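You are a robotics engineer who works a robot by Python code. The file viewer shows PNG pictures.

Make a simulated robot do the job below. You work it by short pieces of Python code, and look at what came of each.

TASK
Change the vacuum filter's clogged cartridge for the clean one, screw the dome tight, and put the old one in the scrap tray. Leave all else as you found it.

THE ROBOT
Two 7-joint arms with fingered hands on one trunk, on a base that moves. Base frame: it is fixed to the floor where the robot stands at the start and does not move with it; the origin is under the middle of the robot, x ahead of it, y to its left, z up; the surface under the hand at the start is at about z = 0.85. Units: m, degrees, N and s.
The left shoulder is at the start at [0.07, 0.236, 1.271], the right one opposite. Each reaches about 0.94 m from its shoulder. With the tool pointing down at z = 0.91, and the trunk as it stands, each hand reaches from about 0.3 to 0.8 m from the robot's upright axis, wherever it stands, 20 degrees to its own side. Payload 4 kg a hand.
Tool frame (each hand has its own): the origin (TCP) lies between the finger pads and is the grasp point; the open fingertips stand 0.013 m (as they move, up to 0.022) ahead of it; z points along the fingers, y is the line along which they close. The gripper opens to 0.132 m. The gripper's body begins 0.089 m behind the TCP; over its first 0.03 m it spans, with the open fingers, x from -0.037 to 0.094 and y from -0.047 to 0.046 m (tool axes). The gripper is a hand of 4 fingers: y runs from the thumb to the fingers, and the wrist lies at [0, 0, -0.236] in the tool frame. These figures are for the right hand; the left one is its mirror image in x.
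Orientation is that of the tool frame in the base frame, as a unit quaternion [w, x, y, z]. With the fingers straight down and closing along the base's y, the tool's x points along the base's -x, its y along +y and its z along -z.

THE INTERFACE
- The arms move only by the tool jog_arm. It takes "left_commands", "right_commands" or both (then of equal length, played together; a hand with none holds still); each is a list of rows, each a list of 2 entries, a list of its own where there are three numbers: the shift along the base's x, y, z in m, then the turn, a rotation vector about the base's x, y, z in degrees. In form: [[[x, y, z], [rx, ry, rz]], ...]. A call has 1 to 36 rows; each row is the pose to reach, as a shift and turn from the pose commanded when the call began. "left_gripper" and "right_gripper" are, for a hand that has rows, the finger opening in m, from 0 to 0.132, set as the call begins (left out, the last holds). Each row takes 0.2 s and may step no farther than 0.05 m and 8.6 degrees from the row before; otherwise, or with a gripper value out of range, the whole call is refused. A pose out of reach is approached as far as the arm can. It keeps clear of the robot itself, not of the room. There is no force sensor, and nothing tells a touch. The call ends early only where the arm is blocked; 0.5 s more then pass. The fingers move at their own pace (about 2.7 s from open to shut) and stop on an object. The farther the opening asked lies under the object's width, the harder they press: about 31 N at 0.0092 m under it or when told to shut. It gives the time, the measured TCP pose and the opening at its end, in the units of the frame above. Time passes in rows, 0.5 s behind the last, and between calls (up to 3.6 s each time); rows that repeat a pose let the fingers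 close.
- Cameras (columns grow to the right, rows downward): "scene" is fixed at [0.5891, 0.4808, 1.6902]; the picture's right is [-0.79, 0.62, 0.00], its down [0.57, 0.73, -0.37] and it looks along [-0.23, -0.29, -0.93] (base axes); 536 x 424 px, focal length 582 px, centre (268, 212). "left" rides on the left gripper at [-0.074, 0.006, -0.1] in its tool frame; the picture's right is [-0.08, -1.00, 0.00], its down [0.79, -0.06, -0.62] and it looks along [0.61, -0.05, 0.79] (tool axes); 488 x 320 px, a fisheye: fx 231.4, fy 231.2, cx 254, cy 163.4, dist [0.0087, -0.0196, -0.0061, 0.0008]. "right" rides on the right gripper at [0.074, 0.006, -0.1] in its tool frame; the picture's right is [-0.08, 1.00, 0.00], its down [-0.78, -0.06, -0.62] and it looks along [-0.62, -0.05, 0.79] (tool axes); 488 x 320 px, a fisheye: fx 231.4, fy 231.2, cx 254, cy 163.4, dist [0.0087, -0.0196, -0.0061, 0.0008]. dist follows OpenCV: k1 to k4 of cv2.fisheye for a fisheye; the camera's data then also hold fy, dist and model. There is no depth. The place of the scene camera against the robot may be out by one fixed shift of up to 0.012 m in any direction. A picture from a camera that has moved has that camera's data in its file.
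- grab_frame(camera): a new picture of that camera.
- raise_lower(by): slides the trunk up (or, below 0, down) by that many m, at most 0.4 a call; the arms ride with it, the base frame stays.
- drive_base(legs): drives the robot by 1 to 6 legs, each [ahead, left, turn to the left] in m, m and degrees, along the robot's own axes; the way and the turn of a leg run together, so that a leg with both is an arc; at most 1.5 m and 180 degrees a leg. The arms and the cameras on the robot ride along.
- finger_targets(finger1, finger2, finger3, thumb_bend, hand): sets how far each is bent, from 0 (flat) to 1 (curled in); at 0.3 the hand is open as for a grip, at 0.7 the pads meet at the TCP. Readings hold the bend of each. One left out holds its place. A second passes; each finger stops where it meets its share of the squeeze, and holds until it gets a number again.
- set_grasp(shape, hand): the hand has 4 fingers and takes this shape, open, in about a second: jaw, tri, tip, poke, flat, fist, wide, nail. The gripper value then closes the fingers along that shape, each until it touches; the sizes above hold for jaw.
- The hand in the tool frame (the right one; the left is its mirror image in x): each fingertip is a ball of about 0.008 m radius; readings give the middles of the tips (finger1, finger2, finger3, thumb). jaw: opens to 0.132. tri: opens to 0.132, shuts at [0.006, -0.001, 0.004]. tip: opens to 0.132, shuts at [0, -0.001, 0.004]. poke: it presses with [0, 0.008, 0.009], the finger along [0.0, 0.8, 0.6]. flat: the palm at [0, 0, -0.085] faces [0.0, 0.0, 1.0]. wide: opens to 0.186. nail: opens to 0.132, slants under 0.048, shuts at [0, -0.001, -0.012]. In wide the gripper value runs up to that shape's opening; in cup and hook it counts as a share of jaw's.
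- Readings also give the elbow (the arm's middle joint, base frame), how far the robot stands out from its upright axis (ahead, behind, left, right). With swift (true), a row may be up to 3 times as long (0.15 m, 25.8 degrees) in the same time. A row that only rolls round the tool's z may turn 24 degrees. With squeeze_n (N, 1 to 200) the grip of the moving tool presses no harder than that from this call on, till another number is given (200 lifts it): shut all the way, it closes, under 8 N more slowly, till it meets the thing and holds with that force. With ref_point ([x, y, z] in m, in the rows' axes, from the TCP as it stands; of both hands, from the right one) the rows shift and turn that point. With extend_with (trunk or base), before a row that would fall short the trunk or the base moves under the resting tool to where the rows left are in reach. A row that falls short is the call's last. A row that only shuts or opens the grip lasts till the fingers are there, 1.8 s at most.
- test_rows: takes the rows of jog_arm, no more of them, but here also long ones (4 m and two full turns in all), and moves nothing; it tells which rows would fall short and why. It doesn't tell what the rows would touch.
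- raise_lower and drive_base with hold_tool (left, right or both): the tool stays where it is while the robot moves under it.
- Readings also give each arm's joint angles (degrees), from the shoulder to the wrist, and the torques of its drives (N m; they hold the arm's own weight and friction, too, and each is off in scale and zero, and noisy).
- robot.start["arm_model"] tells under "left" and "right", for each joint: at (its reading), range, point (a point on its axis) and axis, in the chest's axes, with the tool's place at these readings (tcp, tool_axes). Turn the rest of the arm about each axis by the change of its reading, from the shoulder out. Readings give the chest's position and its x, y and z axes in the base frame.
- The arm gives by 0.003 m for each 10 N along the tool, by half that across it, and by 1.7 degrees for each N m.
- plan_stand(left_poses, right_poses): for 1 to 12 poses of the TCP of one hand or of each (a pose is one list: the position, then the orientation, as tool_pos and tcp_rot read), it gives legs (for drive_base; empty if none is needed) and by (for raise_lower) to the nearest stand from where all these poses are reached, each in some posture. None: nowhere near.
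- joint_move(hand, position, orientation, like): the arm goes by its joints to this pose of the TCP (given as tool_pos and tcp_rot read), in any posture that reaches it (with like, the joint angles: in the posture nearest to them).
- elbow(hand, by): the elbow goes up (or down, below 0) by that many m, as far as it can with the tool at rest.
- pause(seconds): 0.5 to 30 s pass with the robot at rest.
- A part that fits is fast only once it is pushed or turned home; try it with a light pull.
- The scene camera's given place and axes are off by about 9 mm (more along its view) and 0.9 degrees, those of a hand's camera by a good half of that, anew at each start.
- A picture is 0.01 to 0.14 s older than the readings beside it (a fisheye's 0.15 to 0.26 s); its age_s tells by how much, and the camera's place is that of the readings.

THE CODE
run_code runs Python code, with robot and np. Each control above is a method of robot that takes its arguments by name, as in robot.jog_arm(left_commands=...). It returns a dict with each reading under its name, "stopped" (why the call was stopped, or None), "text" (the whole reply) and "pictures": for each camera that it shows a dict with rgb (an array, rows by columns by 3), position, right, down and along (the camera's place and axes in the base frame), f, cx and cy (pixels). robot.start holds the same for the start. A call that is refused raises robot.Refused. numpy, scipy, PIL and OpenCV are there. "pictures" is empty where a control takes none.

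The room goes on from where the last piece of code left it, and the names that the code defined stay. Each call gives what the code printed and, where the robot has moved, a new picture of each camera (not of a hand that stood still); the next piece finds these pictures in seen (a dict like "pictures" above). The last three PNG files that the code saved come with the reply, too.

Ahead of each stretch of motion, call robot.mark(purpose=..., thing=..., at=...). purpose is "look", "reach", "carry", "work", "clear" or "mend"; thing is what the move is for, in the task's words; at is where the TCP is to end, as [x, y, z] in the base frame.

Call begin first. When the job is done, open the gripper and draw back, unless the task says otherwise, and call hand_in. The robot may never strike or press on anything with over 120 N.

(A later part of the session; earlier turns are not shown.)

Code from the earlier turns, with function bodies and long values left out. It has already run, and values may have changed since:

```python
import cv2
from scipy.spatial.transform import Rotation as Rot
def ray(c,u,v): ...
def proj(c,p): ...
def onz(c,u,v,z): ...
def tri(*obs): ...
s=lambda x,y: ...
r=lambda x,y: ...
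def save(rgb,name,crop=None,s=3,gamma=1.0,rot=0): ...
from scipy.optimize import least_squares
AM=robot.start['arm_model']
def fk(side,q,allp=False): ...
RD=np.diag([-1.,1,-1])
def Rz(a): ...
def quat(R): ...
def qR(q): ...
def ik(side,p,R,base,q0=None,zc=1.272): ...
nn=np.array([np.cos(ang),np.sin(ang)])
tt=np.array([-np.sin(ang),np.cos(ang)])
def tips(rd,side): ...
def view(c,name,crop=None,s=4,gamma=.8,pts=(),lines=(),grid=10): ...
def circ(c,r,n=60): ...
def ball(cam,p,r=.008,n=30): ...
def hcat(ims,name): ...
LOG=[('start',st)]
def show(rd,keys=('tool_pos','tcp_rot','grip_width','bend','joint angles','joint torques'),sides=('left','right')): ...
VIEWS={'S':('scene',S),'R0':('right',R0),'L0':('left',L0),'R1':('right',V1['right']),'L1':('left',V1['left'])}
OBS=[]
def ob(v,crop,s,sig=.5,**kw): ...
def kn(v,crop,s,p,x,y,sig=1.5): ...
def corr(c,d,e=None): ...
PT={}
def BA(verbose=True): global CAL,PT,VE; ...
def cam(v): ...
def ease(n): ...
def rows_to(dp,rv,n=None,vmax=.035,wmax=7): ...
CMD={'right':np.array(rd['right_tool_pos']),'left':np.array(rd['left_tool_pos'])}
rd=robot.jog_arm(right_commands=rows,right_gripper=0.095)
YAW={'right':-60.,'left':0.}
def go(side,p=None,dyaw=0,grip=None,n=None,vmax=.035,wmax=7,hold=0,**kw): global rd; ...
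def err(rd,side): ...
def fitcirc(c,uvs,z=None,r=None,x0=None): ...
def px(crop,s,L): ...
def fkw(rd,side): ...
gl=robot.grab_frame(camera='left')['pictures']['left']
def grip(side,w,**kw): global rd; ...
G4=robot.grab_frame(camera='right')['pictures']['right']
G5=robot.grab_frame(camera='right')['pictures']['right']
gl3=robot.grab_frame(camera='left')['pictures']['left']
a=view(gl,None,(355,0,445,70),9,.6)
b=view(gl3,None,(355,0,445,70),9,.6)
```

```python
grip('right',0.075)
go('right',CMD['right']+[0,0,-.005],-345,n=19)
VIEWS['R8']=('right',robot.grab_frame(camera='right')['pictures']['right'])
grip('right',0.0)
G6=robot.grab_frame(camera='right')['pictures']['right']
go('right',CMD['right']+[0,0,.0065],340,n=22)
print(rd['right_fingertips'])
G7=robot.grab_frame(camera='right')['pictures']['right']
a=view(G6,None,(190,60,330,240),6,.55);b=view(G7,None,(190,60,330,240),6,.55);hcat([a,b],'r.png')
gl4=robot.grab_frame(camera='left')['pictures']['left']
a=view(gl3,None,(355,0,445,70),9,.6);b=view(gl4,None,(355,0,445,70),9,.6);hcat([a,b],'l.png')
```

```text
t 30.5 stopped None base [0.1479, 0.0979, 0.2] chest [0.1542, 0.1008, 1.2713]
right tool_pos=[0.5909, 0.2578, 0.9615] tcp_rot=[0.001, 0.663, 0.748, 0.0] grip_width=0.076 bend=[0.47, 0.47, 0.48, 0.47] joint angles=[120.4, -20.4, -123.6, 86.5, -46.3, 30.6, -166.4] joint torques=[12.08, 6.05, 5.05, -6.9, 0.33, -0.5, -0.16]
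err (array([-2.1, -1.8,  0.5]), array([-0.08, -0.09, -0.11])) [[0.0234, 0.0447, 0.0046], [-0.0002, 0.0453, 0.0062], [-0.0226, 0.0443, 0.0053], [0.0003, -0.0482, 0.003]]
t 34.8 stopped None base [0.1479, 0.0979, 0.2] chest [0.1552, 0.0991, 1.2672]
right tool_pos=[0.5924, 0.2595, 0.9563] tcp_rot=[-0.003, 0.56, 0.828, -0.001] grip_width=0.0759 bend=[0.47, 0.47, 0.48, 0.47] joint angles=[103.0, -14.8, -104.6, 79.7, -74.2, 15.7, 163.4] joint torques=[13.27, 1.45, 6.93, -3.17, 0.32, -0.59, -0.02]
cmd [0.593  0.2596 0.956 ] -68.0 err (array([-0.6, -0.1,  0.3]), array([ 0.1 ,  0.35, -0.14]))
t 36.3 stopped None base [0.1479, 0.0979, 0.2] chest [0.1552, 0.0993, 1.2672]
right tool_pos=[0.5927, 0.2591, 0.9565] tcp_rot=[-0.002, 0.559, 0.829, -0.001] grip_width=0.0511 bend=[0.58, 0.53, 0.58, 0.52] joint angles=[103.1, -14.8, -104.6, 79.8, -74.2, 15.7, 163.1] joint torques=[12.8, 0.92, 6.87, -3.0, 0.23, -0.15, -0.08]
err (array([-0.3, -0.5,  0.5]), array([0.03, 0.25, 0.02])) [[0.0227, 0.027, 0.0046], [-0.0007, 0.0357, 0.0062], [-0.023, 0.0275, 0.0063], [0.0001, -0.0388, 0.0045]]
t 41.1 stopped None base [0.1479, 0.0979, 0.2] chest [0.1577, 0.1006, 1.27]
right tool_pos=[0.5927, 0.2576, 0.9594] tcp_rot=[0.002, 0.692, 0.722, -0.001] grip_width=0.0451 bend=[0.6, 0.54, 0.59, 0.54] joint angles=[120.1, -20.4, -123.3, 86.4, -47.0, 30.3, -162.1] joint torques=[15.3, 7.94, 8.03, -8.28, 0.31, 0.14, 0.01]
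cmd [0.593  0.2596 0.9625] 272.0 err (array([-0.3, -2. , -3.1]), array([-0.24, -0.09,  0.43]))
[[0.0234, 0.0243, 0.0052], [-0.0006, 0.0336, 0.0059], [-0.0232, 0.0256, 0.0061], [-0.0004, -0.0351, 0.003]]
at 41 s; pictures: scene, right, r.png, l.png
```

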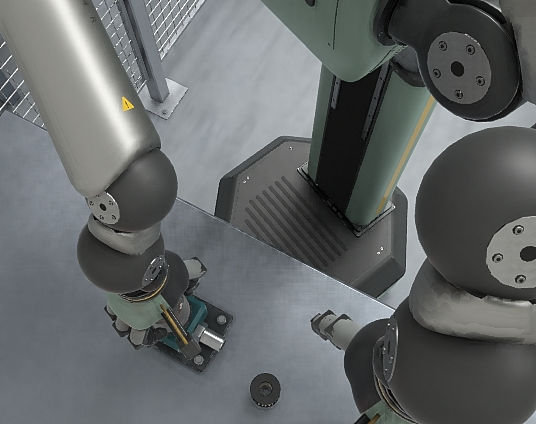

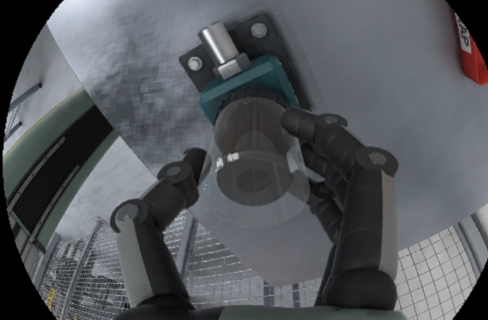

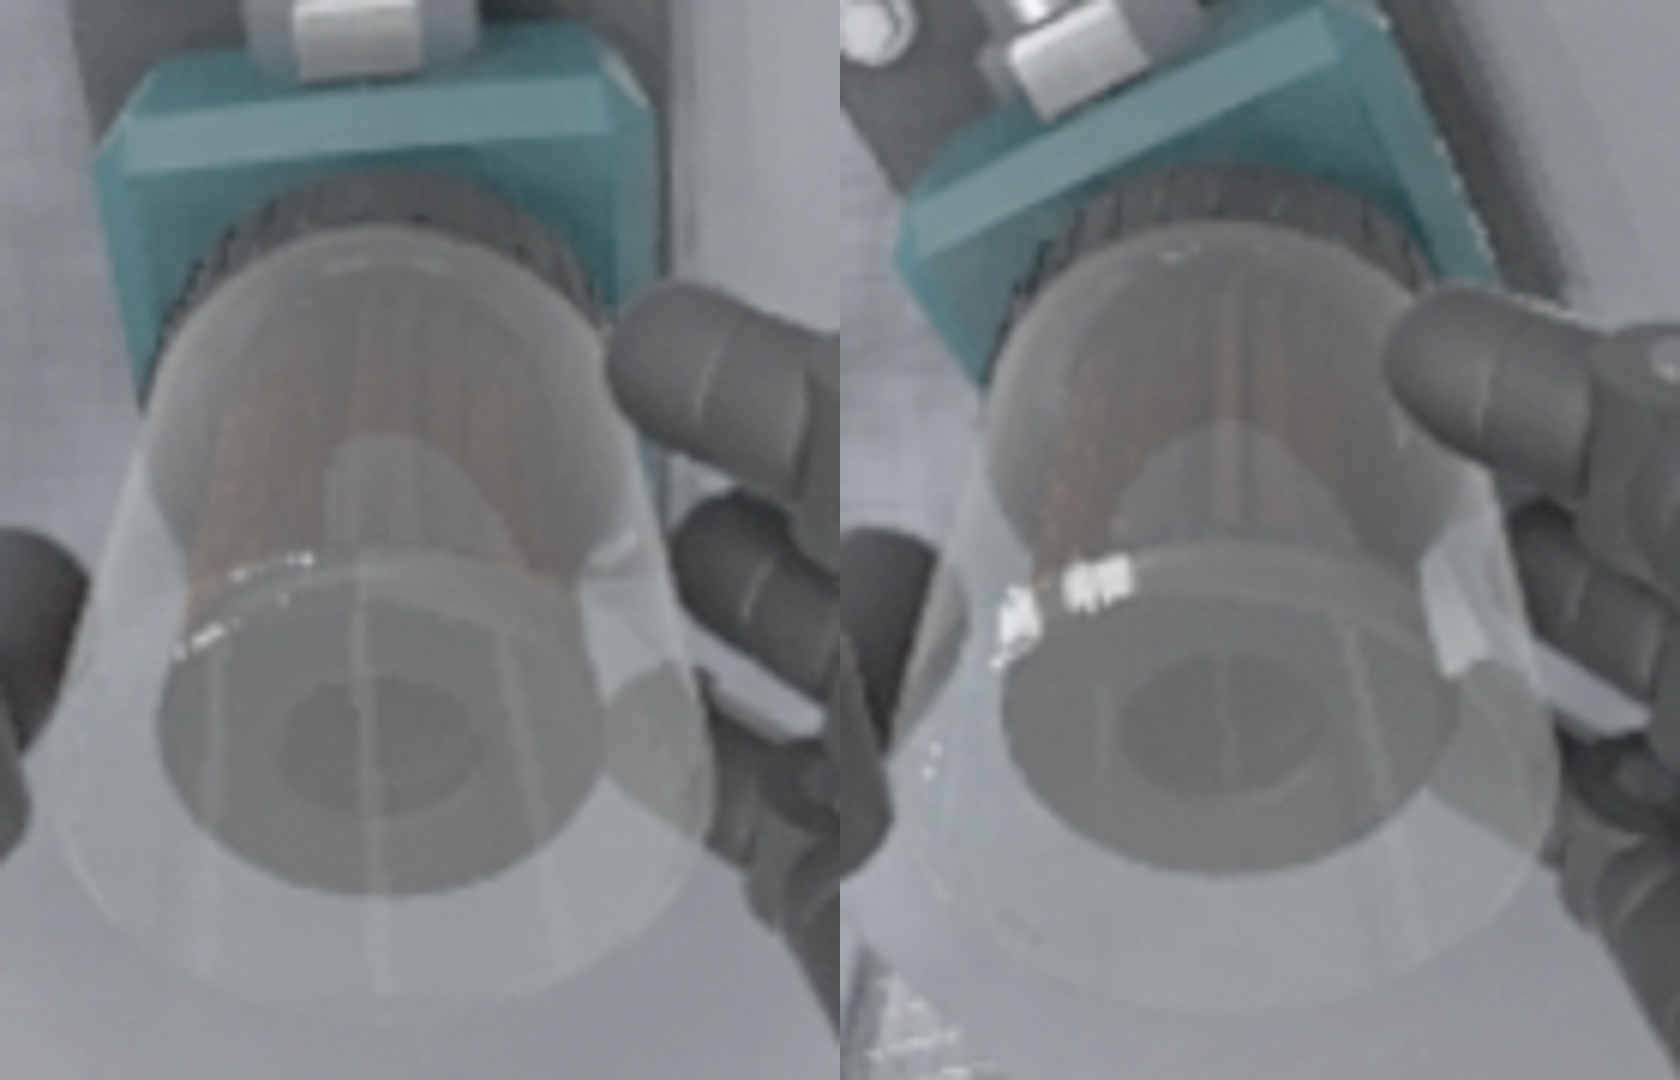

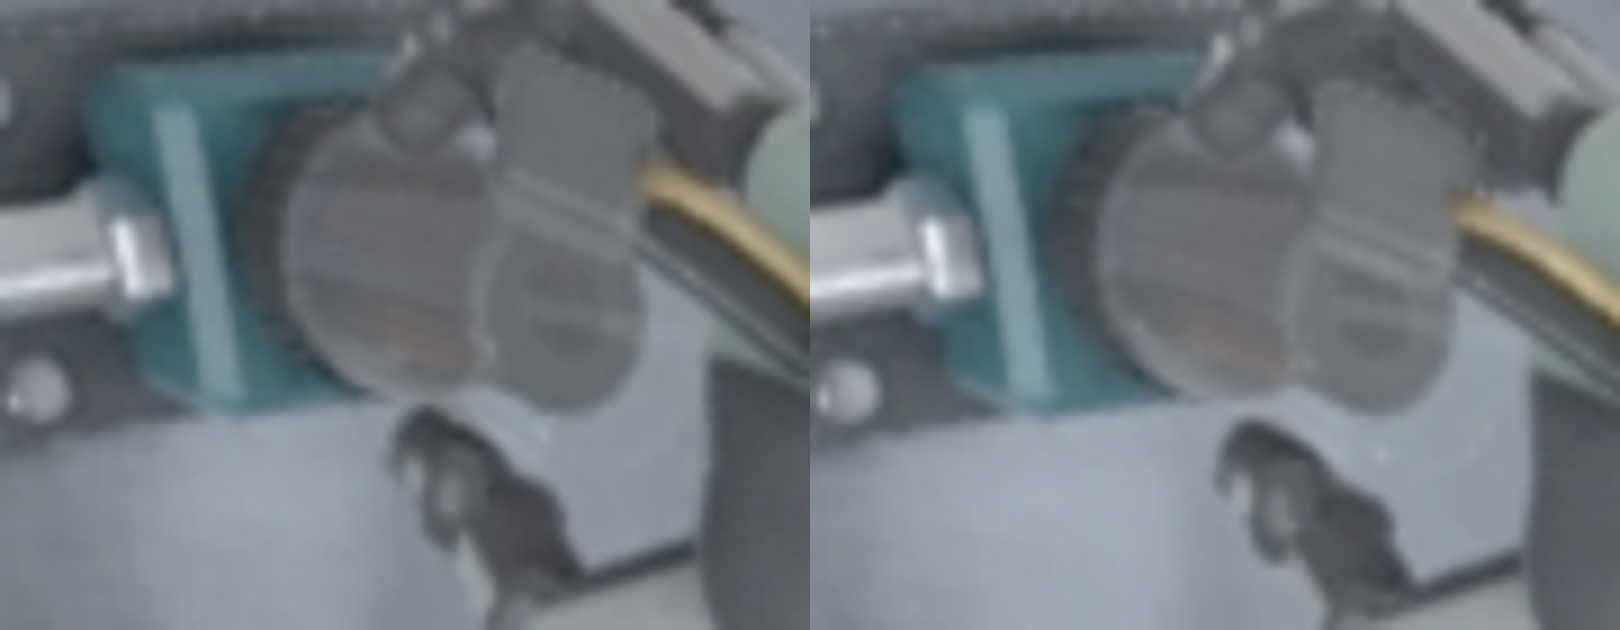

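```python
grip('right',0.075)
go('right',CMD['right']+[0,0,-.0035],-340,n=19)
VIEWS['R9']=('right',robot.grab_frame(camera='right')['pictures']['right'])
grip('right',0.0)
G8=robot.grab_frame(camera='right')['pictures']['right']
go('right',CMD['right']+[0,0,.005],125,n=9)
print(rd['right_fingertips'])
G9=robot.grab_frame(camera='right')['pictures']['right']
a=view(G8,None,(190,60,330,240),6,.55);b=view(G9,None,(190,60,330,240),6,.55);hcat([a,b],'r.png')
```

```text
t 42.6 stopped None base [0.1479, 0.0979, 0.2] chest [0.1555, 0.1002, 1.2707]
right tool_pos=[0.5917, 0.2569, 0.9626] tcp_rot=[0.0, 0.695, 0.719, -0.002] grip_width=0.0755 bend=[0.47, 0.47, 0.47, 0.48] joint angles=[120.4, -20.2, -123.0, 86.2, -47.2, 30.9, -162.0] joint torques=[12.47, 5.98, 5.49, -6.5, 0.21, -0.54, -0.08]
err (array([-1.3, -2.7,  0.1]), array([-0.16,  0.16, -0.06])) [[0.023, 0.0447, 0.005], [0.0002, 0.0468, 0.0054], [-0.0234, 0.046, 0.0045], [-0.0001, -0.0485, 0.0028]]
t 46.8 stopped None base [0.1479, 0.0979, 0.2] chest [0.155, 0.1005, 1.2677]
right tool_pos=[0.5913, 0.2581, 0.9599] tcp_rot=[0.001, 0.56, 0.829, 0.0] grip_width=0.0756 bend=[0.47, 0.47, 0.47, 0.47] joint angles=[103.7, -14.8, -104.6, 80.2, -74.3, 15.9, 163.7] joint torques=[13.2, 1.65, 6.86, -3.37, 0.23, -0.54, -0.09]
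cmd [0.593  0.2596 0.959 ] -68.0 err (array([-1.7, -1.5,  0.9]), array([-0.06, -0.09, -0.08]))
t 48.3 stopped None base [0.1479, 0.0979, 0.2] chest [0.1549, 0.1007, 1.2677]
right tool_pos=[0.5922, 0.2573, 0.9599] tcp_rot=[0.0, 0.557, 0.831, 0.0] grip_width=0.0513 bend=[0.59, 0.53, 0.58, 0.52] joint angles=[103.7, -14.9, -104.7, 80.0, -74.2, 16.0, 163.4] joint torques=[13.15, 2.12, 7.35, -3.92, 0.18, -0.26, -0.16]
err (array([-0.8, -2.3,  0.9]), array([0.  , 0.  , 0.33])) [[0.0229, 0.0277, 0.0049], [0.0008, 0.0372, 0.0049], [-0.0227, 0.0272, 0.005], [0.0006, -0.0379, 0.0024]]
t 50.6 stopped None base [0.1479, 0.0979, 0.2] chest [0.1553, 0.1, 1.272]
right tool_pos=[0.592, 0.2592, 0.9652] tcp_rot=[-0.004, -0.478, 0.878, -0.002] grip_width=0.0459 bend=[0.61, 0.54, 0.59, 0.54] joint angles=[115.7, -18.5, -118.2, 84.4, -55.6, 27.7, 48.1] joint torques=[13.22, 4.72, 6.31, -6.39, 0.35, -0.37, -0.05]
cmd [0.593  0.2596 0.964 ] 57.0 err (array([-1. , -0.4,  1.2]), array([-0.42,  0.29,  0.13]))
[[0.0237, 0.0235, 0.0051], [-0.0001, 0.0351, 0.0053], [-0.0229, 0.0263, 0.0053], [0.0005, -0.0354, 0.0031]]
at 51 s; pictures: scene, right, r.png
```

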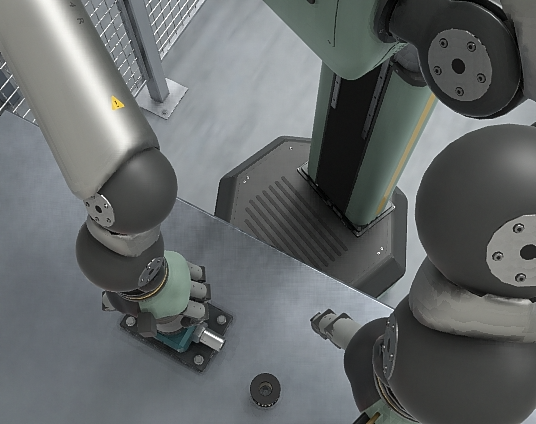

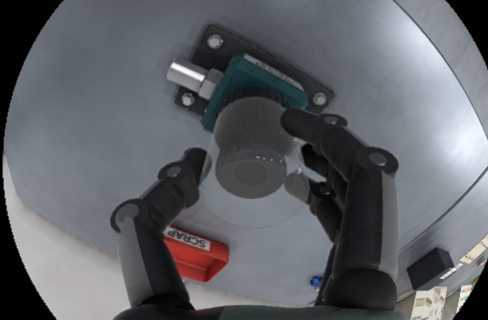

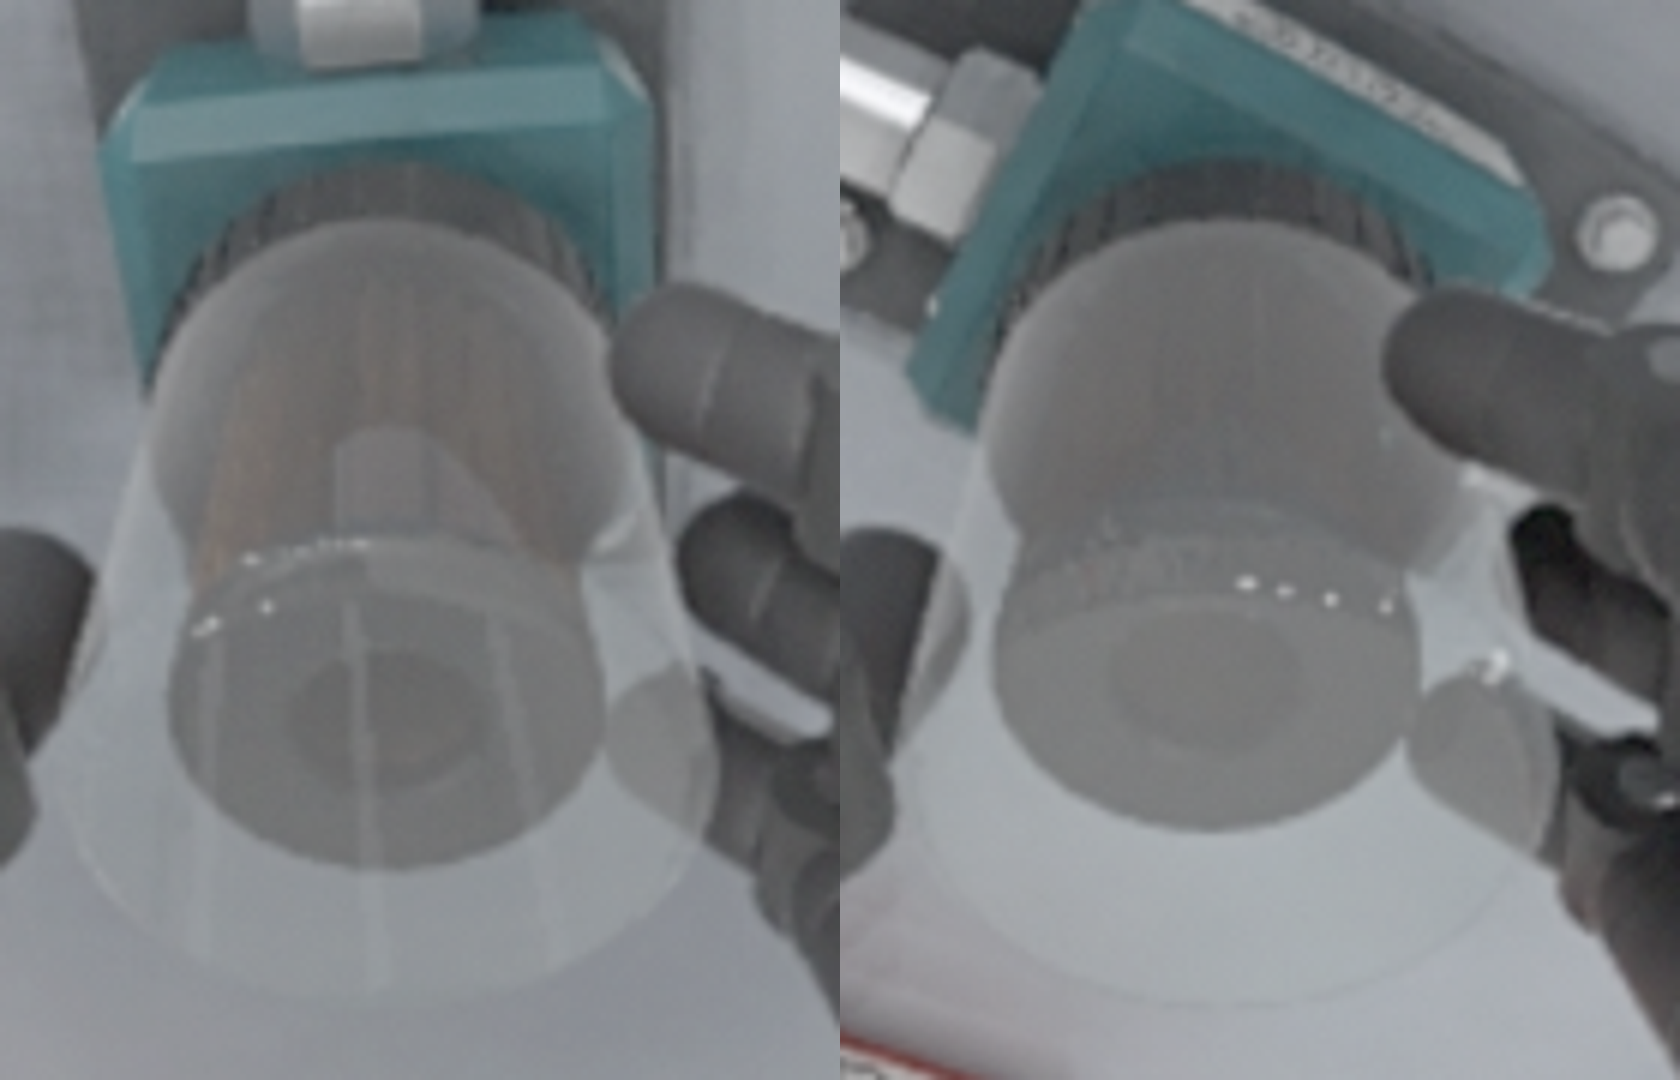

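```python
VIEWS['R10']=('right',G9);FREE=dict(cmd=CMD['right'].copy(),yaw=YAW['right'],rd=rd)
def path(side,wps,yaws,ns):
    # wps: absolute waypoints, yaws: absolute yaws, ns: rows per leg; linear legs
    rows=[];p0=CMD[side].copy();y0=YAW[side];pa,ya=p0,y0
    for p,y,n in zip(wps,yaws,ns):
        p=np.array(p,float)
        for i in range(1,n+1):
            e=i/n;rows.append([(pa+(p-pa)*e-p0).tolist(),[0,0,float(ya+(y-ya)*e-y0)]])
        pa,ya=p,y
    return rows
def chk(rows):
    a=np.array([[[0,0,0],[0,0,0]]]+rows,float);d=np.diff(a,axis=0)
    print(len(rows),'rows, max step',np.linalg.norm(d[:,0],axis=1).max().round(4),np.linalg.norm(d[:,1],axis=1).max().round(2))
def play(side,rows,grip=None,**kw):
    global rd
    a={side+'_commands':rows}
    if grip is not None:a[side+'_gripper']=grip
    rd=robot.jog_arm(**a,**kw);CMD[side]=CMD[side]+np.array(rows[-1][0]);YAW[side]+=rows[-1][1][2]
    show(rd,sides=(side,));print('cmd',CMD[side].round(4),YAW[side],'err',err(rd,side));LOG.append((side,rd));return rd
x,y=.593,.2588
rows=path('right',[[x,y,.974],[x,y,1.034],[x+.001,y-.004,1.046],[x+.003,y-.016,1.052],[.626,.045,1.045],[.63,.025,1.04]],[57,57,62,70,166,180],[1,4,1,1,12,2]);chk(rows)
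t=robot.test_rows(right_commands=rows)['text'];print(t)
if t.startswith('every'):
    robot.mark(purpose='carry',thing='dome',at=[.63,.025,1.04])
    play('right',rows)
```

```text
21 rows, max step 0.0167 8.0
every row is in reach
right fingertips at the last pose, as now bent (base frame): [[0.652, -0.001, 1.036], [0.629, -0.012, 1.036], [0.606, -0.003, 1.036], [0.629, 0.058, 1.038]]
t 55.3 stopped None base [0.1479, 0.0979, 0.2] chest [0.1559, 0.0978, 1.27]
right tool_pos=[0.6294, 0.0244, 1.0407] tcp_rot=[0.0, 1.0, 0.001, 0.0] grip_width=0.0459 bend=[0.61, 0.54, 0.59, 0.54] joint angles=[132.1, 14.9, -128.7, 112.1, -51.4, 28.3, -86.9] joint torques=[13.2, 0.42, 6.35, -6.71, 0.25, -0.31, -0.02]
cmd [0.63  0.025 1.04 ] 180.0 err (array([-0.6, -0.6,  0.7]), array([0.  , 0.  , 0.11]))
at 55 s; pictures: scene, right
```

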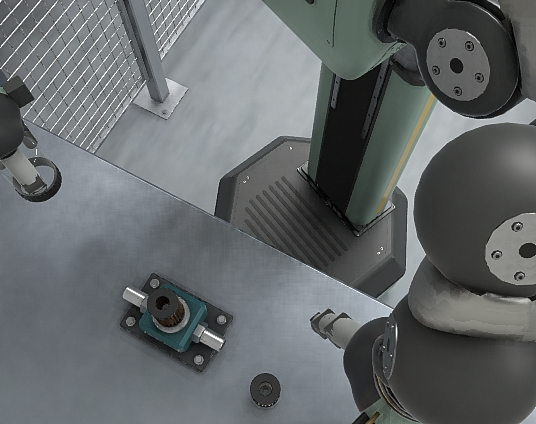

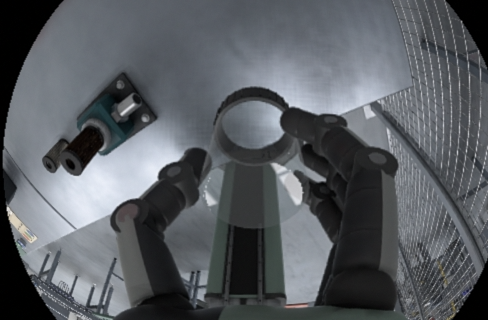

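```python
VIEWS['R11']=('right',seen['right']);VIEWS['S11']=('scene',seen['scene'])
VIEWS['L3']=('left',robot.grab_frame(camera='left')['pictures']['left'])
pts=[PT[k] for k in('b1','b2','b3','b4','old','new')]
view(cam('R11'),'r.png',(30,65,165,185),8,.6,pts=pts)
a=view(cam('R4'),None,(380,5,470,85),9,.6,pts=pts);b=view(cam('L3'),None,(340,0,440,70),9,.6,pts=pts);hcat([a,b],'l.png')
view(cam('S11'),'s.png',(115,265,290,415),7,.6,pts=pts)
```

```text
at 55 s; pictures: r.png, l.png, s.png
```

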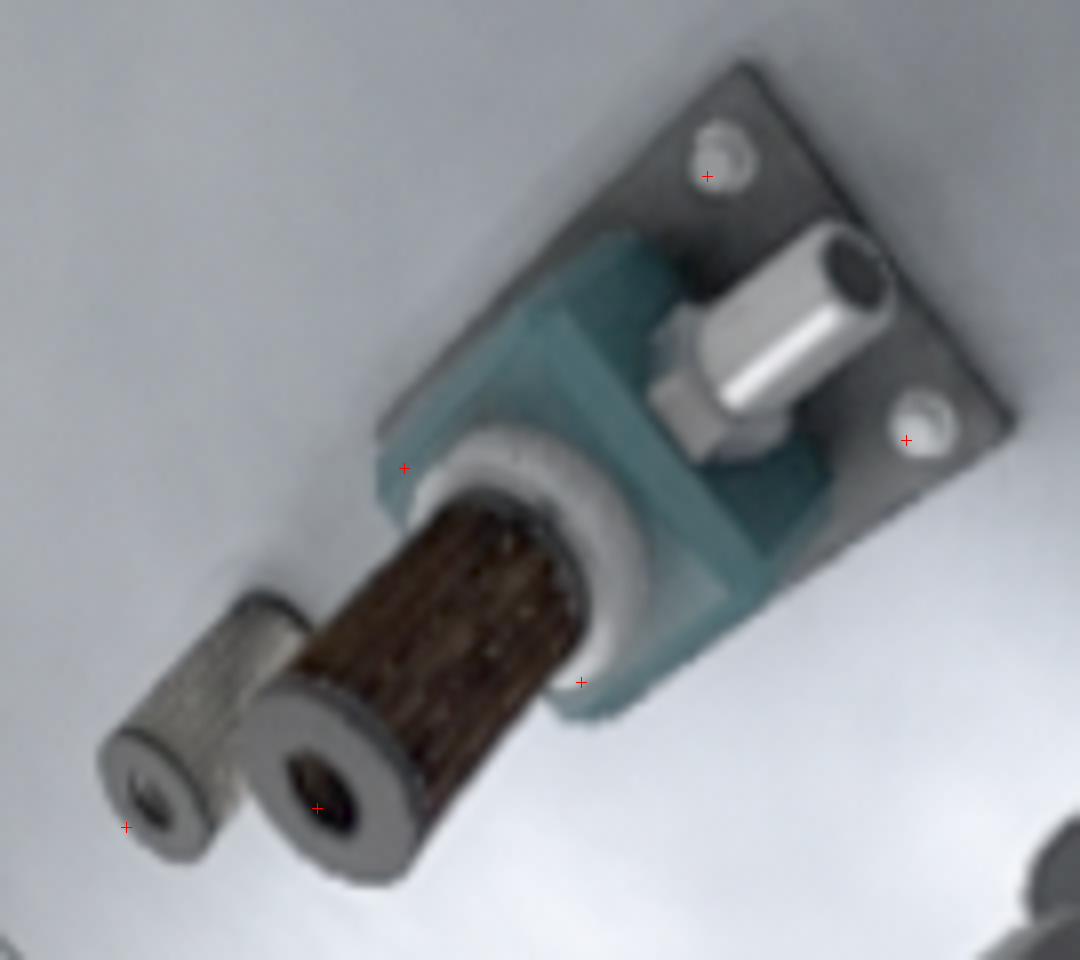

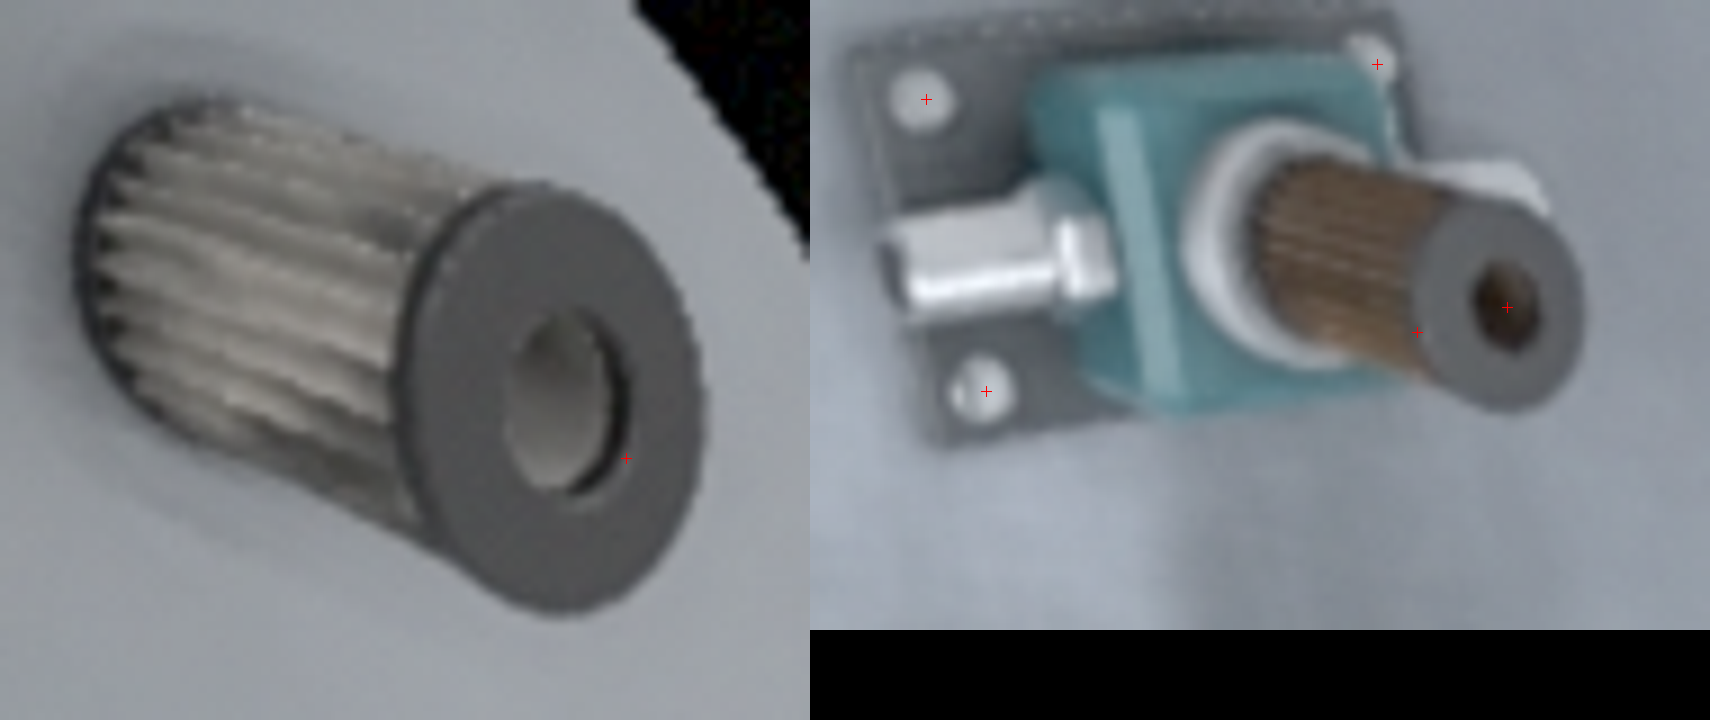

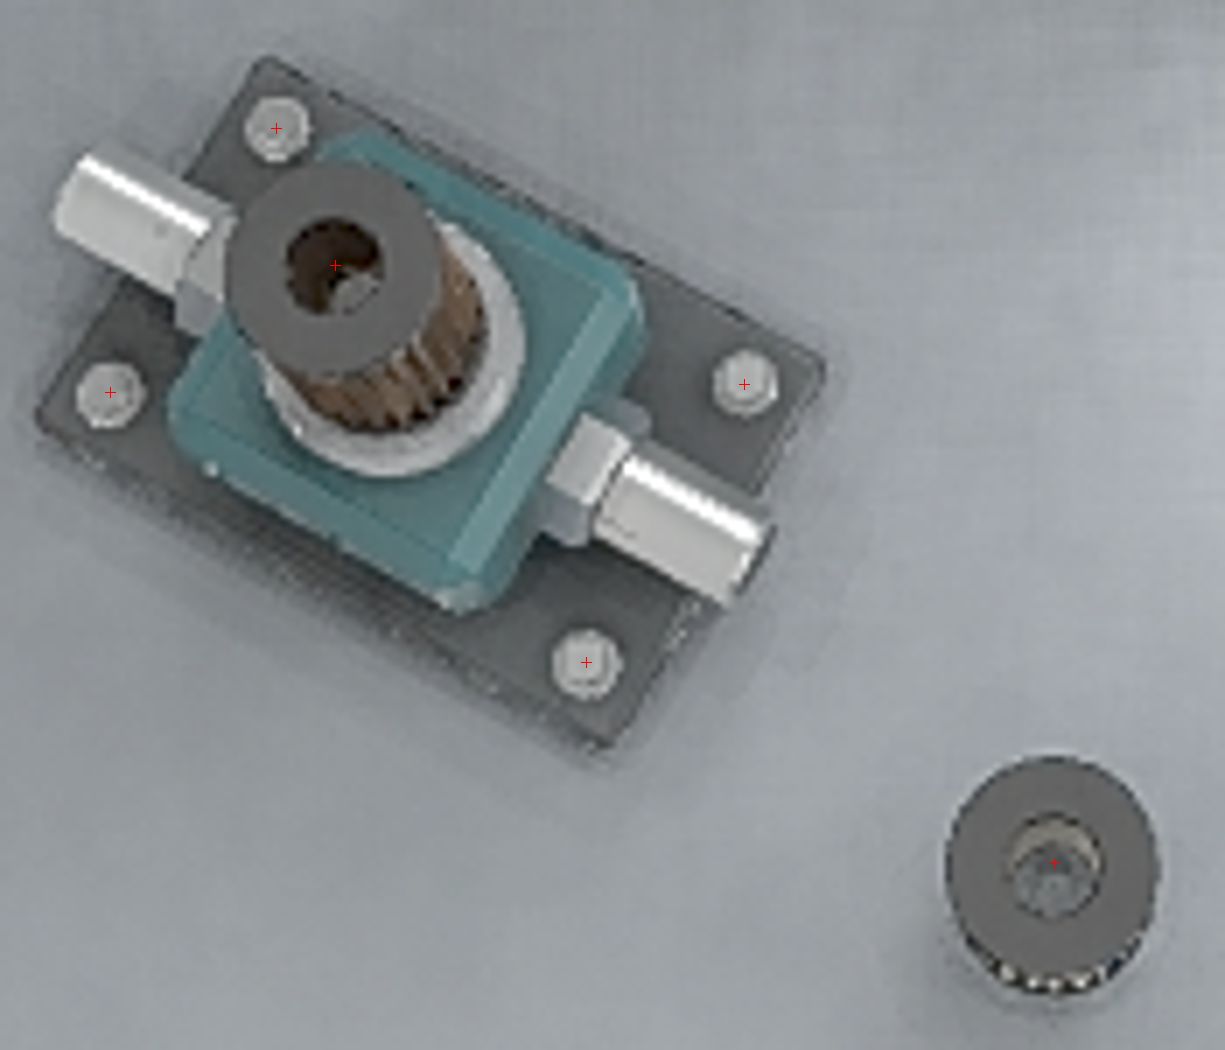

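```python
ob('R11',(30,65),8,b4=(722,158),b1=(922,425),old=(323,792),new=(151,798))
ob('R4',(380,5),9,new=(566,403))
ob('L3',(340,0),9,b3=(921-810,99),b2=(981-810,390),old=(1505-810,306))
ob('S11',(115,265),7,new=(1053,865),old=(334,267))
def blob(c,p,rad=.0075):
    uv=proj(c,p);e=proj(c,circ(p,rad*1.5,24));g=np.asarray(c['rgb']).astype(float).mean(2)
    m=np.zeros(g.shape,np.uint8);cv2.fillPoly(m,[np.round(e).astype(np.int32)],1)
    v=g[m>0];lo,hi=np.percentile(v,15),np.percentile(v,85);w=np.clip((g-lo)/(hi-lo)*2-.5,0,1)*m
    yy,xx=np.indices(g.shape);return (w*xx).sum()/w.sum(),(w*yy).sum()/w.sum()
for v,bs in [('R4',['b2','b1']),('R5',['b2','b3']),('R6',['b2','b3']),('R7',['b2','b3']),('R8',['b2','b3']),('R9',['b2','b3']),('R10',['b1','b2'])]:
    for b in bs:
        u,w=blob(cam(v),PT[b]);print(v,b,np.round([u,w],1),(np.array([u,w])-proj(cam(v),PT[b])).round(1));OBS.append((v,b,u,w,.7))
BA()
tp=[PT['tnl'],PT['tfl']]
a=view(cam('R10'),None,(150,210,245,295),7,.6,pts=tp);b=view(cam('R6'),None,(410,70,488,205),6,.6,pts=tp);c=view(cam('R4'),None,(310,190,435,275),6,.6,pts=tp);hcat([a,b,c],'r.png')
```

```text
R4 b2 [286.4  37.2] [-3.  -1.3]
R4 b1 [188.3 113.2] [-0.8 -0.1]
R5 b2 [187.4  79.7] [-0.2  2.2]
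R5 b3 [240.7  32. ] [-3.1  0.4]
R6 b2 [227.6  36.2] [-0.7 -1. ]
R6 b3 [303.   47.6] [-0.3 -0.3]
R7 b2 [191.9  68.3] [-1.5  2.6]
R7 b3 [254.   31.6] [-3.3  0.6]
R8 b2 [211.5  45.4] [-1.  -0.3]
R8 b3 [286.2  38.3] [-1.2 -0.1]
R9 b2 [213.1  43. ] [ 0.4 -0.6]
R9 b3 [287.6  37.9] [0.7 1.4]
R10 b1 [214.5  41. ] [-1.8 -2.2]
R10 b2 [321.6 100.8] [ 0.8 -1.6]
scene [ -5.  -12.1  -3.9] [ 0.03 -0.06  0.57]
left [ 3.5 -1.5 -7.8] [-0.01  0.68  0.21]
right [ 1.1 -4.1 -8.4] [ 0.17 -0.47 -0.22]
b1 [0.5859 0.1912 0.8592] [0.5 0.5 1.3]
b2 [0.5406 0.2965 0.8592] [0.5 0.5 1.3]
b3 [0.5992 0.3216 0.8592] [0.5 0.5 1.4]
b4 [0.6443 0.2159 0.8591] [0.6 0.6 1.3]
new [0.552  0.414  0.9086] [0.7 0.7 1.5]
old [0.5923 0.2563 0.9718] [0.4 0.5 1.2]
tc [0.2662 0.5988 0.8518] [3.8 2.7 8.6]
tfl [0.8944 0.4851 0.8835] [4.6 4.  4. ]
tfr [1.0517 0.3463 0.8205] [1.6 2.9 2.5]
tnl [0.7926 0.4407 0.8831] [3.  2.8 3.5]
tnr [0.7829 0.3075 0.9461] [1.1 1.5 1.2]
rms 0.62
  big R5 b3 [1.7 0.5]
bolt centre [0.5925 0.2563 0.8592]
at 55 s; pictures: r.png
```

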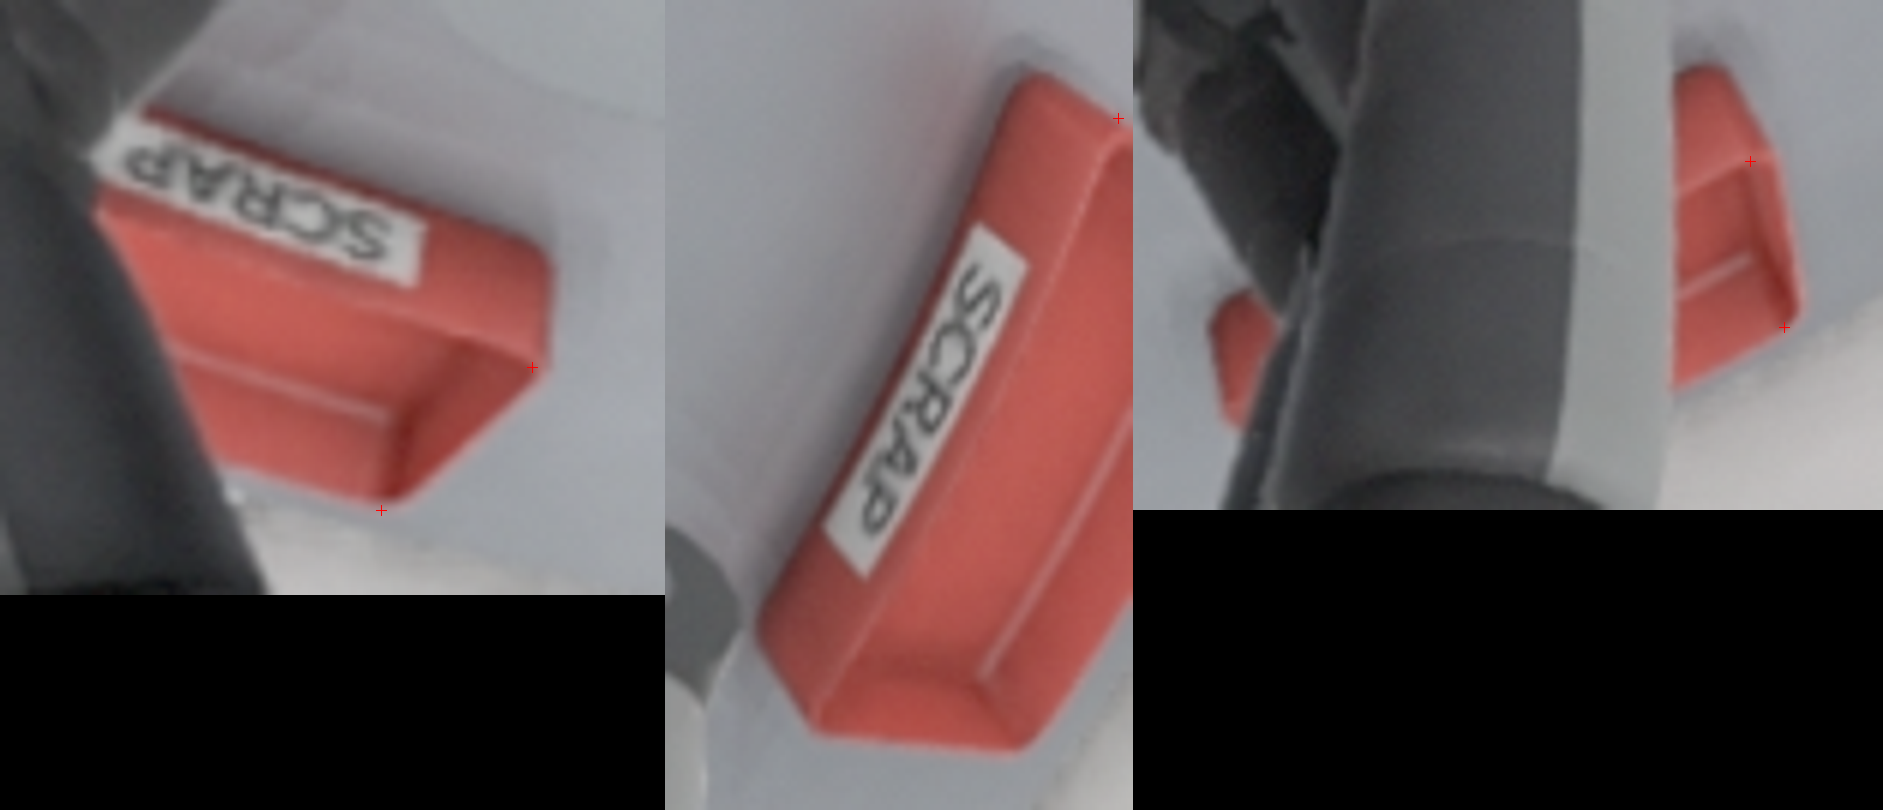

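```python
OBS[:]=[o for o in OBS if o[1] not in('tnr','tfr')]
tr=[onz(cam('R2'),*uv,.883) for uv in px((395,30),8,[(408,158),(703,325),(497,935),(183,888)])]
print(np.round(tr,3),[(round(p[:2]@nn,3),round(p[:2]@tt,3)) for p in tr]);TC=np.mean(tr,0);print(TC)
F=np.array([.5923,.2567]);C=PT['new'][:2].copy()
T=0.953*nn+0.02*tt;print(T)
CMD['left']=np.array([.488,.496,1.169])
for yaw in (0,25,60):
    rows=path('left',[[*F,1.03],[*F,.955],[*F,1.03],[*T,.96],[*T,.895],[*T,.97],[*C,.97],[*C,.89],[*C,1.03],[*F,1.03]],[yaw]*10,[8,2,2,7,2,2,7,2,2,2])
    print(yaw,robot.test_rows(left_commands=rows)['text'])
```

```text
[[0.792 0.44  0.883]
 [0.893 0.484 0.883]
 [0.957 0.343 0.883]
 [0.854 0.3   0.883]] [(np.float64(0.902), np.float64(0.084)), (np.float64(1.012), np.float64(0.084)), (np.float64(1.014), np.float64(-0.07)), (np.float64(0.903), np.float64(-0.069))]
[0.87402997 0.39183226 0.883     ]
[0.8645875  0.40136948]
0 left hand would fall short: row 16, 17, 18, 19, 20, 21, 22, 23, 24, 25 (row 16: joint 1, 2 at its end (1 is at the shoulder); short by 0.019 m and 0.0 degrees; another posture of the arm reaches the last pose; with extend_with the robot looks for a place from which the rows are in reach)
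left fingertips at the last pose, as now bent (base frame): [[0.614, 0.329, 1.026], [0.591, 0.329, 1.026], [0.568, 0.329, 1.026], [0.592, 0.179, 1.027]]
25 left hand would fall short: row 16, 17, 18, 19, 20, 21, 22, 23, 24, 25 (row 16: joint 1, 2 at its end (1 is at the shoulder); short by 0.018 m and 0.0 degrees; another posture of the arm reaches the last pose; with extend_with the robot looks for a place from which the rows are in reach)
left fingertips at the last pose, as now bent (base frame): [[0.581, 0.332, 1.026], [0.56, 0.322, 1.026], [0.539, 0.312, 1.026], [0.624, 0.186, 1.027]]
60 left hand would fall short: row 16, 17, 18, 19, 20, 21, 22, 23, 24, 25 (row 16: joint 1, 2 at its end (1 is at the shoulder); short by 0.018 m and 0.0 degrees; another posture of the arm reaches the last pose; with extend_with the robot looks for a place from which the rows are in reach)
left fingertips at the last pose, as now bent (base frame): [[0.539, 0.312, 1.026], [0.527, 0.292, 1.026], [0.516, 0.272, 1.026], [0.657, 0.217, 1.027]]
at 55 s; pictures: scene
```

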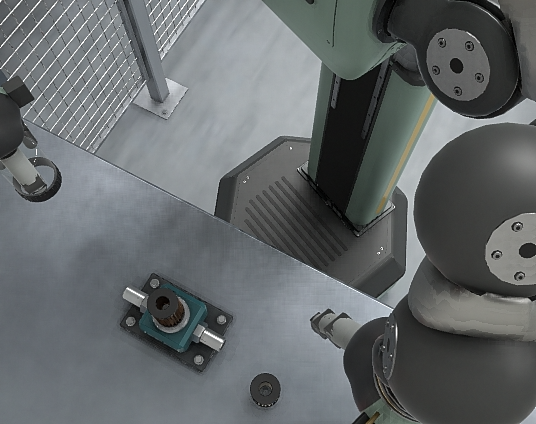

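```python
base=(.1515,.098,.1)
q0=np.array(rd['left_joint angles'])
for yaw in (20,):
    R=Rz(yaw)@RD
    for nm,p,seed in [('F+',[*F,1.05],[125,34,-123,118,-67,23,-80]),('F',[*F,.955],[110,34,-123,118,-67,23,-80]),('T',[*T,.895],[93,13,-139,31,-63,42,-130]),('T+',[*T,.95],[93,13,-139,31,-63,42,-130]),('C',[*C,.89],[104,64,-119,119,-72,0,-100])]:
        print(nm,ik('left',p,R,base,seed))
q1=ik('left',[*F,1.05],Rz(20)@RD,base,[125,34,-123,118,-67,23,-80])[0]
off=np.array([base[0]+.004,base[1],1.27])
def sim(q1):
    for e in np.linspace(0,1,11):
        p,R,pts,_=fk('left',q0+(q1-q0)*e,True);print(round(e,1),(p+off).round(3),'tilt',np.degrees(np.arccos(-R[2,2])).round(0),'elbow',(pts[3]+off).round(3),'wrist',(pts[5]+off).round(3))
sim(q1)
```

```text
F+ (array([ 128.,   34., -121.,  123.,  -67.,   22.,  -75.]), np.float64(0.0), np.float64(0.0))
F (array([ 114.,   34., -121.,  121.,  -65.,    8.,  -77.]), np.float64(0.0), np.float64(0.0))
T (array([  92.,   10., -142.,   30.,  -61.,   44., -130.]), np.float64(0.0), np.float64(0.0))
T+ (array([  99.,   12., -141.,   34.,  -65.,   45., -131.]), np.float64(0.0), np.float64(0.0))
C (array([ 101.,   64., -119.,  124.,  -72.,   -6., -102.]), np.float64(0.0), np.float64(0.0))
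code33:12: RuntimeWarning: invalid value encountered in arccos
  p,R,pts,_=fk('left',q0+(q1-q0)*e,True);print(round(e,1),(p+off).round(3),'tilt',np.degrees(np.arccos(-R[2,2])).round(0),'elbow',(pts[3]+off).round(3),'wrist',(pts[5]+off).round(3))
0.0 [0.486 0.492 1.172] tilt nan elbow [0.199 0.579 1.515] wrist [0.485 0.492 1.408]
0.1 [0.488 0.497 1.149] tilt 11.0 elbow [0.172 0.622 1.458] wrist [0.469 0.54  1.381]
0.2 [0.5   0.48  1.122] tilt 22.0 elbow [0.169 0.653 1.395] wrist [0.469 0.563 1.341]
0.3 [0.517 0.442 1.098] tilt 31.0 elbow [0.19  0.673 1.336] wrist [0.486 0.559 1.301]
0.4 [0.536 0.391 1.082] tilt 37.0 elbow [0.231 0.68  1.291] wrist [0.513 0.532 1.27 ]
0.5 [0.549 0.333 1.073] tilt 40.0 elbow [0.286 0.674 1.266] wrist [0.544 0.486 1.253]
0.6 [0.555 0.279 1.067] tilt 40.0 elbow [0.346 0.657 1.264] wrist [0.569 0.429 1.249]
0.7 [0.555 0.239 1.06 ] tilt 35.0 elbow [0.401 0.63  1.286] wrist [0.585 0.37  1.254]
0.8 [0.557 0.219 1.05 ] tilt 26.0 elbow [0.444 0.594 1.328] wrist [0.591 0.318 1.262]
0.9 [0.567 0.226 1.041] tilt 14.0 elbow [0.468 0.551 1.383] wrist [0.592 0.278 1.27 ]
1.0 [0.591 0.259 1.044] tilt 1.0 elbow [0.47  0.503 1.446] wrist [0.592 0.257 1.28 ]
at 55 s; pictures: none, as the robot has not moved
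```

```python
tg=np.array([.587,.300,1.07]);R=Rz(20)@RD
q1=ik('left',tg,R,base,[125,34,-123,118,-67,23,-80])[0];print(q1)
robot.mark(purpose='reach',thing='clogged cartridge',at=[*F,.955])
rd=robot.joint_move(hand='left',position=tg.tolist(),orientation=quat(R),like=q1.tolist())
CMD['left']=tg.copy();YAW['left']=20.
show(rd);print(err(rd,'left'),err(rd,'right'));LOG.append(('left',rd))
```

```text
[ 133.   41. -123.  125.  -70.   25.  -81.]
Traceback (most recent call last):
  File "code34", line 5, in <module>
    rd=robot.joint_move(hand='left',position=tg.tolist(),orientation=quat(R),like=q1.tolist())
Refused: it found no way there; nothing moved
at 55 s; pictures: scene
```

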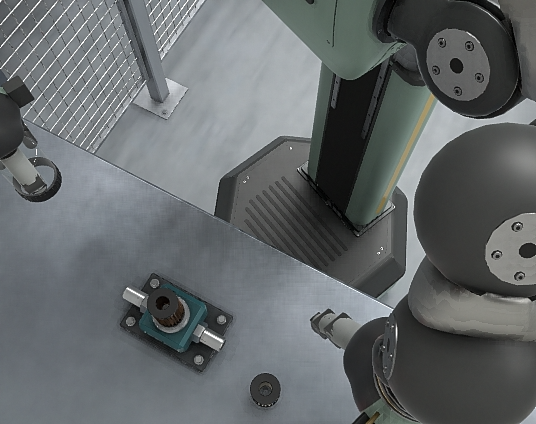

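```python
def ik2(side,p,R,base,q0,fix=None,zc=1.27):
    m=AM[side];rg=np.array(m['range']);q0=np.clip(np.array(q0,float),rg[:,0]+.1,rg[:,1]-.1)
    pc=np.array(p)-np.array([base[0]+.004,base[1],zc])
    def f(q):
        a,b=fk(side,q); return np.r_[(a-pc)*1000,Rot.from_matrix(b@R.T).as_rotvec()*300,(q[fix[0]]-fix[1])*1]
    r=least_squares(f,q0,bounds=(rg[:,0],rg[:,1]));return r.x,np.linalg.norm(r.fun)
def dev(q1):
    Pp=[];tl=[]
    for e in np.linspace(0,1,21):
        p,R=fk('left',q0+(q1-q0)*e);Pp.append(p+off);tl.append(np.degrees(np.arccos(np.clip(-R[2,2],-1,1))))
    Pp=np.array(Pp);a,b=Pp[0],Pp[-1];t=np.clip((Pp-a)@(b-a)/((b-a)@(b-a)),0,1)
    return np.linalg.norm(Pp-(a+np.outer(t,b-a)),axis=1).max().round(3),(min(a[2],b[2])-Pp[:,2].min()).round(3),round(max(tl)),Pp[:,1].min().round(3)
for tg in ([.587,.30,1.07],[.57,.36,1.07],[.56,.41,1.05],[.56,.41,1.0]):
    for j5 in (-83,-75,-65,-50):
        q,e=ik2('left',tg,Rz(20)@RD,base,[125,44,-123,118,-67,23,-80],(4,j5));print(tg,q.round(0),round(e,1),dev(q))
```

```text
[0.587, 0.3, 1.07] [ 121.   45. -106.  124.  -83.   21.  -83.] 0.0 (np.float64(0.05), np.float64(0.009), 34, np.float64(0.285))
[0.587, 0.3, 1.07] [ 129.   43. -117.  124.  -75.   23.  -82.] 0.0 (np.float64(0.045), np.float64(0.008), 37, np.float64(0.268))
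[0.587, 0.3, 1.07] [ 137.   39. -128.  125.  -65.   26.  -80.] 0.0 (np.float64(0.068), np.float64(0.01), 41, np.float64(0.242))
[0.587, 0.3, 1.07] [ 147.   31. -143.  126.  -50.   29.  -77.] 0.0 (np.float64(0.112), np.float64(0.014), 47, np.float64(0.201))
[0.57, 0.36, 1.07] [ 128.   54. -114.  127.  -83.   21.  -90.] 0.0 (np.float64(0.049), np.float64(0.013), 31, np.float64(0.332))
[0.57, 0.36, 1.07] [ 137.   51. -126.  128.  -75.   23.  -89.] 0.0 (np.float64(0.057), np.float64(0.014), 35, np.float64(0.31))
[0.57, 0.36, 1.07] [ 146.   46. -139.  129.  -65.   26.  -88.] 0.0 (np.float64(0.087), np.float64(0.015), 40, np.float64(0.28))
[0.57, 0.36, 1.07] [ 151.   41. -147.  129.  -57.   27.  -86.] 6.8 (np.float64(0.113), np.float64(0.018), 43, np.float64(0.253))
[0.56, 0.41, 1.05] [ 132.   62. -122.  128.  -83.   18.  -98.] 0.0 (np.float64(0.051), np.float64(0.013), 29, np.float64(0.372))
[0.56, 0.41, 1.05] [ 142.   58. -136.  129.  -75.   20.  -97.] 0.0 (np.float64(0.07), np.float64(0.015), 33, np.float64(0.346))
[0.56, 0.41, 1.05] [ 150.   53. -147.  129.  -66.   22.  -96.] 1.4 (np.float64(0.099), np.float64(0.018), 37, np.float64(0.315))
[0.56, 0.41, 1.05] [ 149.   52. -147.  129.  -66.   22.  -95.] 16.1 (np.float64(0.1), np.float64(0.017), 38, np.float64(0.312))
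[0.56, 0.41, 1.0] [ 118.   64. -115.  128.  -83.   10.  -98.] 0.0 (np.float64(0.055), np.float64(0.005), 25, np.float64(0.388))
[0.56, 0.41, 1.0] [ 130.   61. -130.  129.  -75.   12.  -97.] 0.0 (np.float64(0.053), np.float64(0.007), 30, np.float64(0.362))
[0.56, 0.41, 1.0] [ 140.   55. -145.  129.  -65.   14.  -96.] 0.0 (np.float64(0.088), np.float64(0.01), 35, np.float64(0.325))
[0.56, 0.41, 1.0] [ 141.   53. -147.  129.  -63.   14.  -95.] 13.2 (np.float64(0.095), np.float64(0.01), 36, np.float64(0.317))
at 55 s; pictures: none, as the robot has not moved
```

```python
robot.mark(purpose='reach',thing='clogged cartridge',at=[*F,.955])
done=False
for tg in ([.58,.33,1.06],[.57,.37,1.06],[.56,.41,1.06]):
    q,e=ik2('left',tg,Rz(20)@RD,base,[125,44,-123,118,-67,23,-80],(4,-80))
    try:
        rd=robot.joint_move(hand='left',position=tg,orientation=quat(Rz(20)@RD),like=q.round(1).tolist());done=True;break
    except robot.Refused as ex: print(tg,q.round(0),ex)
if done:
    CMD['left']=np.array(tg);YAW['left']=20.
    show(rd);print(tg,err(rd,'left'),err(rd,'right'));LOG.append(('left',rd))
```

```text
t 62.0 stopped None base [0.1479, 0.0979, 0.2] chest [0.1561, 0.0991, 1.2703]
left tool_pos=[0.5798, 0.3295, 1.0591] tcp_rot=[0.0, -0.174, 0.985, -0.001] grip_width=0.1319 bend=[0.3, 0.3, 0.3, 0.3] joint angles=[131.7, 47.0, -121.4, 127.4, -73.9, 21.9, -84.2] joint torques=[14.5, -4.15, 6.54, -2.73, -0.11, -0.04, -0.08]
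right tool_pos=[0.6293, 0.0249, 1.0408] tcp_rot=[0.0, 1.0, -0.002, 0.0] grip_width=0.0459 bend=[0.61, 0.54, 0.59, 0.54] joint angles=[132.0, 14.9, -128.4, 112.2, -51.6, 28.1, -86.6] joint torques=[12.45, 0.41, 6.0, -6.87, 0.22, -0.52, -0.1]
[0.58, 0.33, 1.06] (array([-0.2, -0.5, -0.9]), array([-0.11, -0.02,  0.04])) (array([-0.7, -0.1,  0.8]), array([ 0.  ,  0.  , -0.23]))
at 62 s; pictures: scene, left
```

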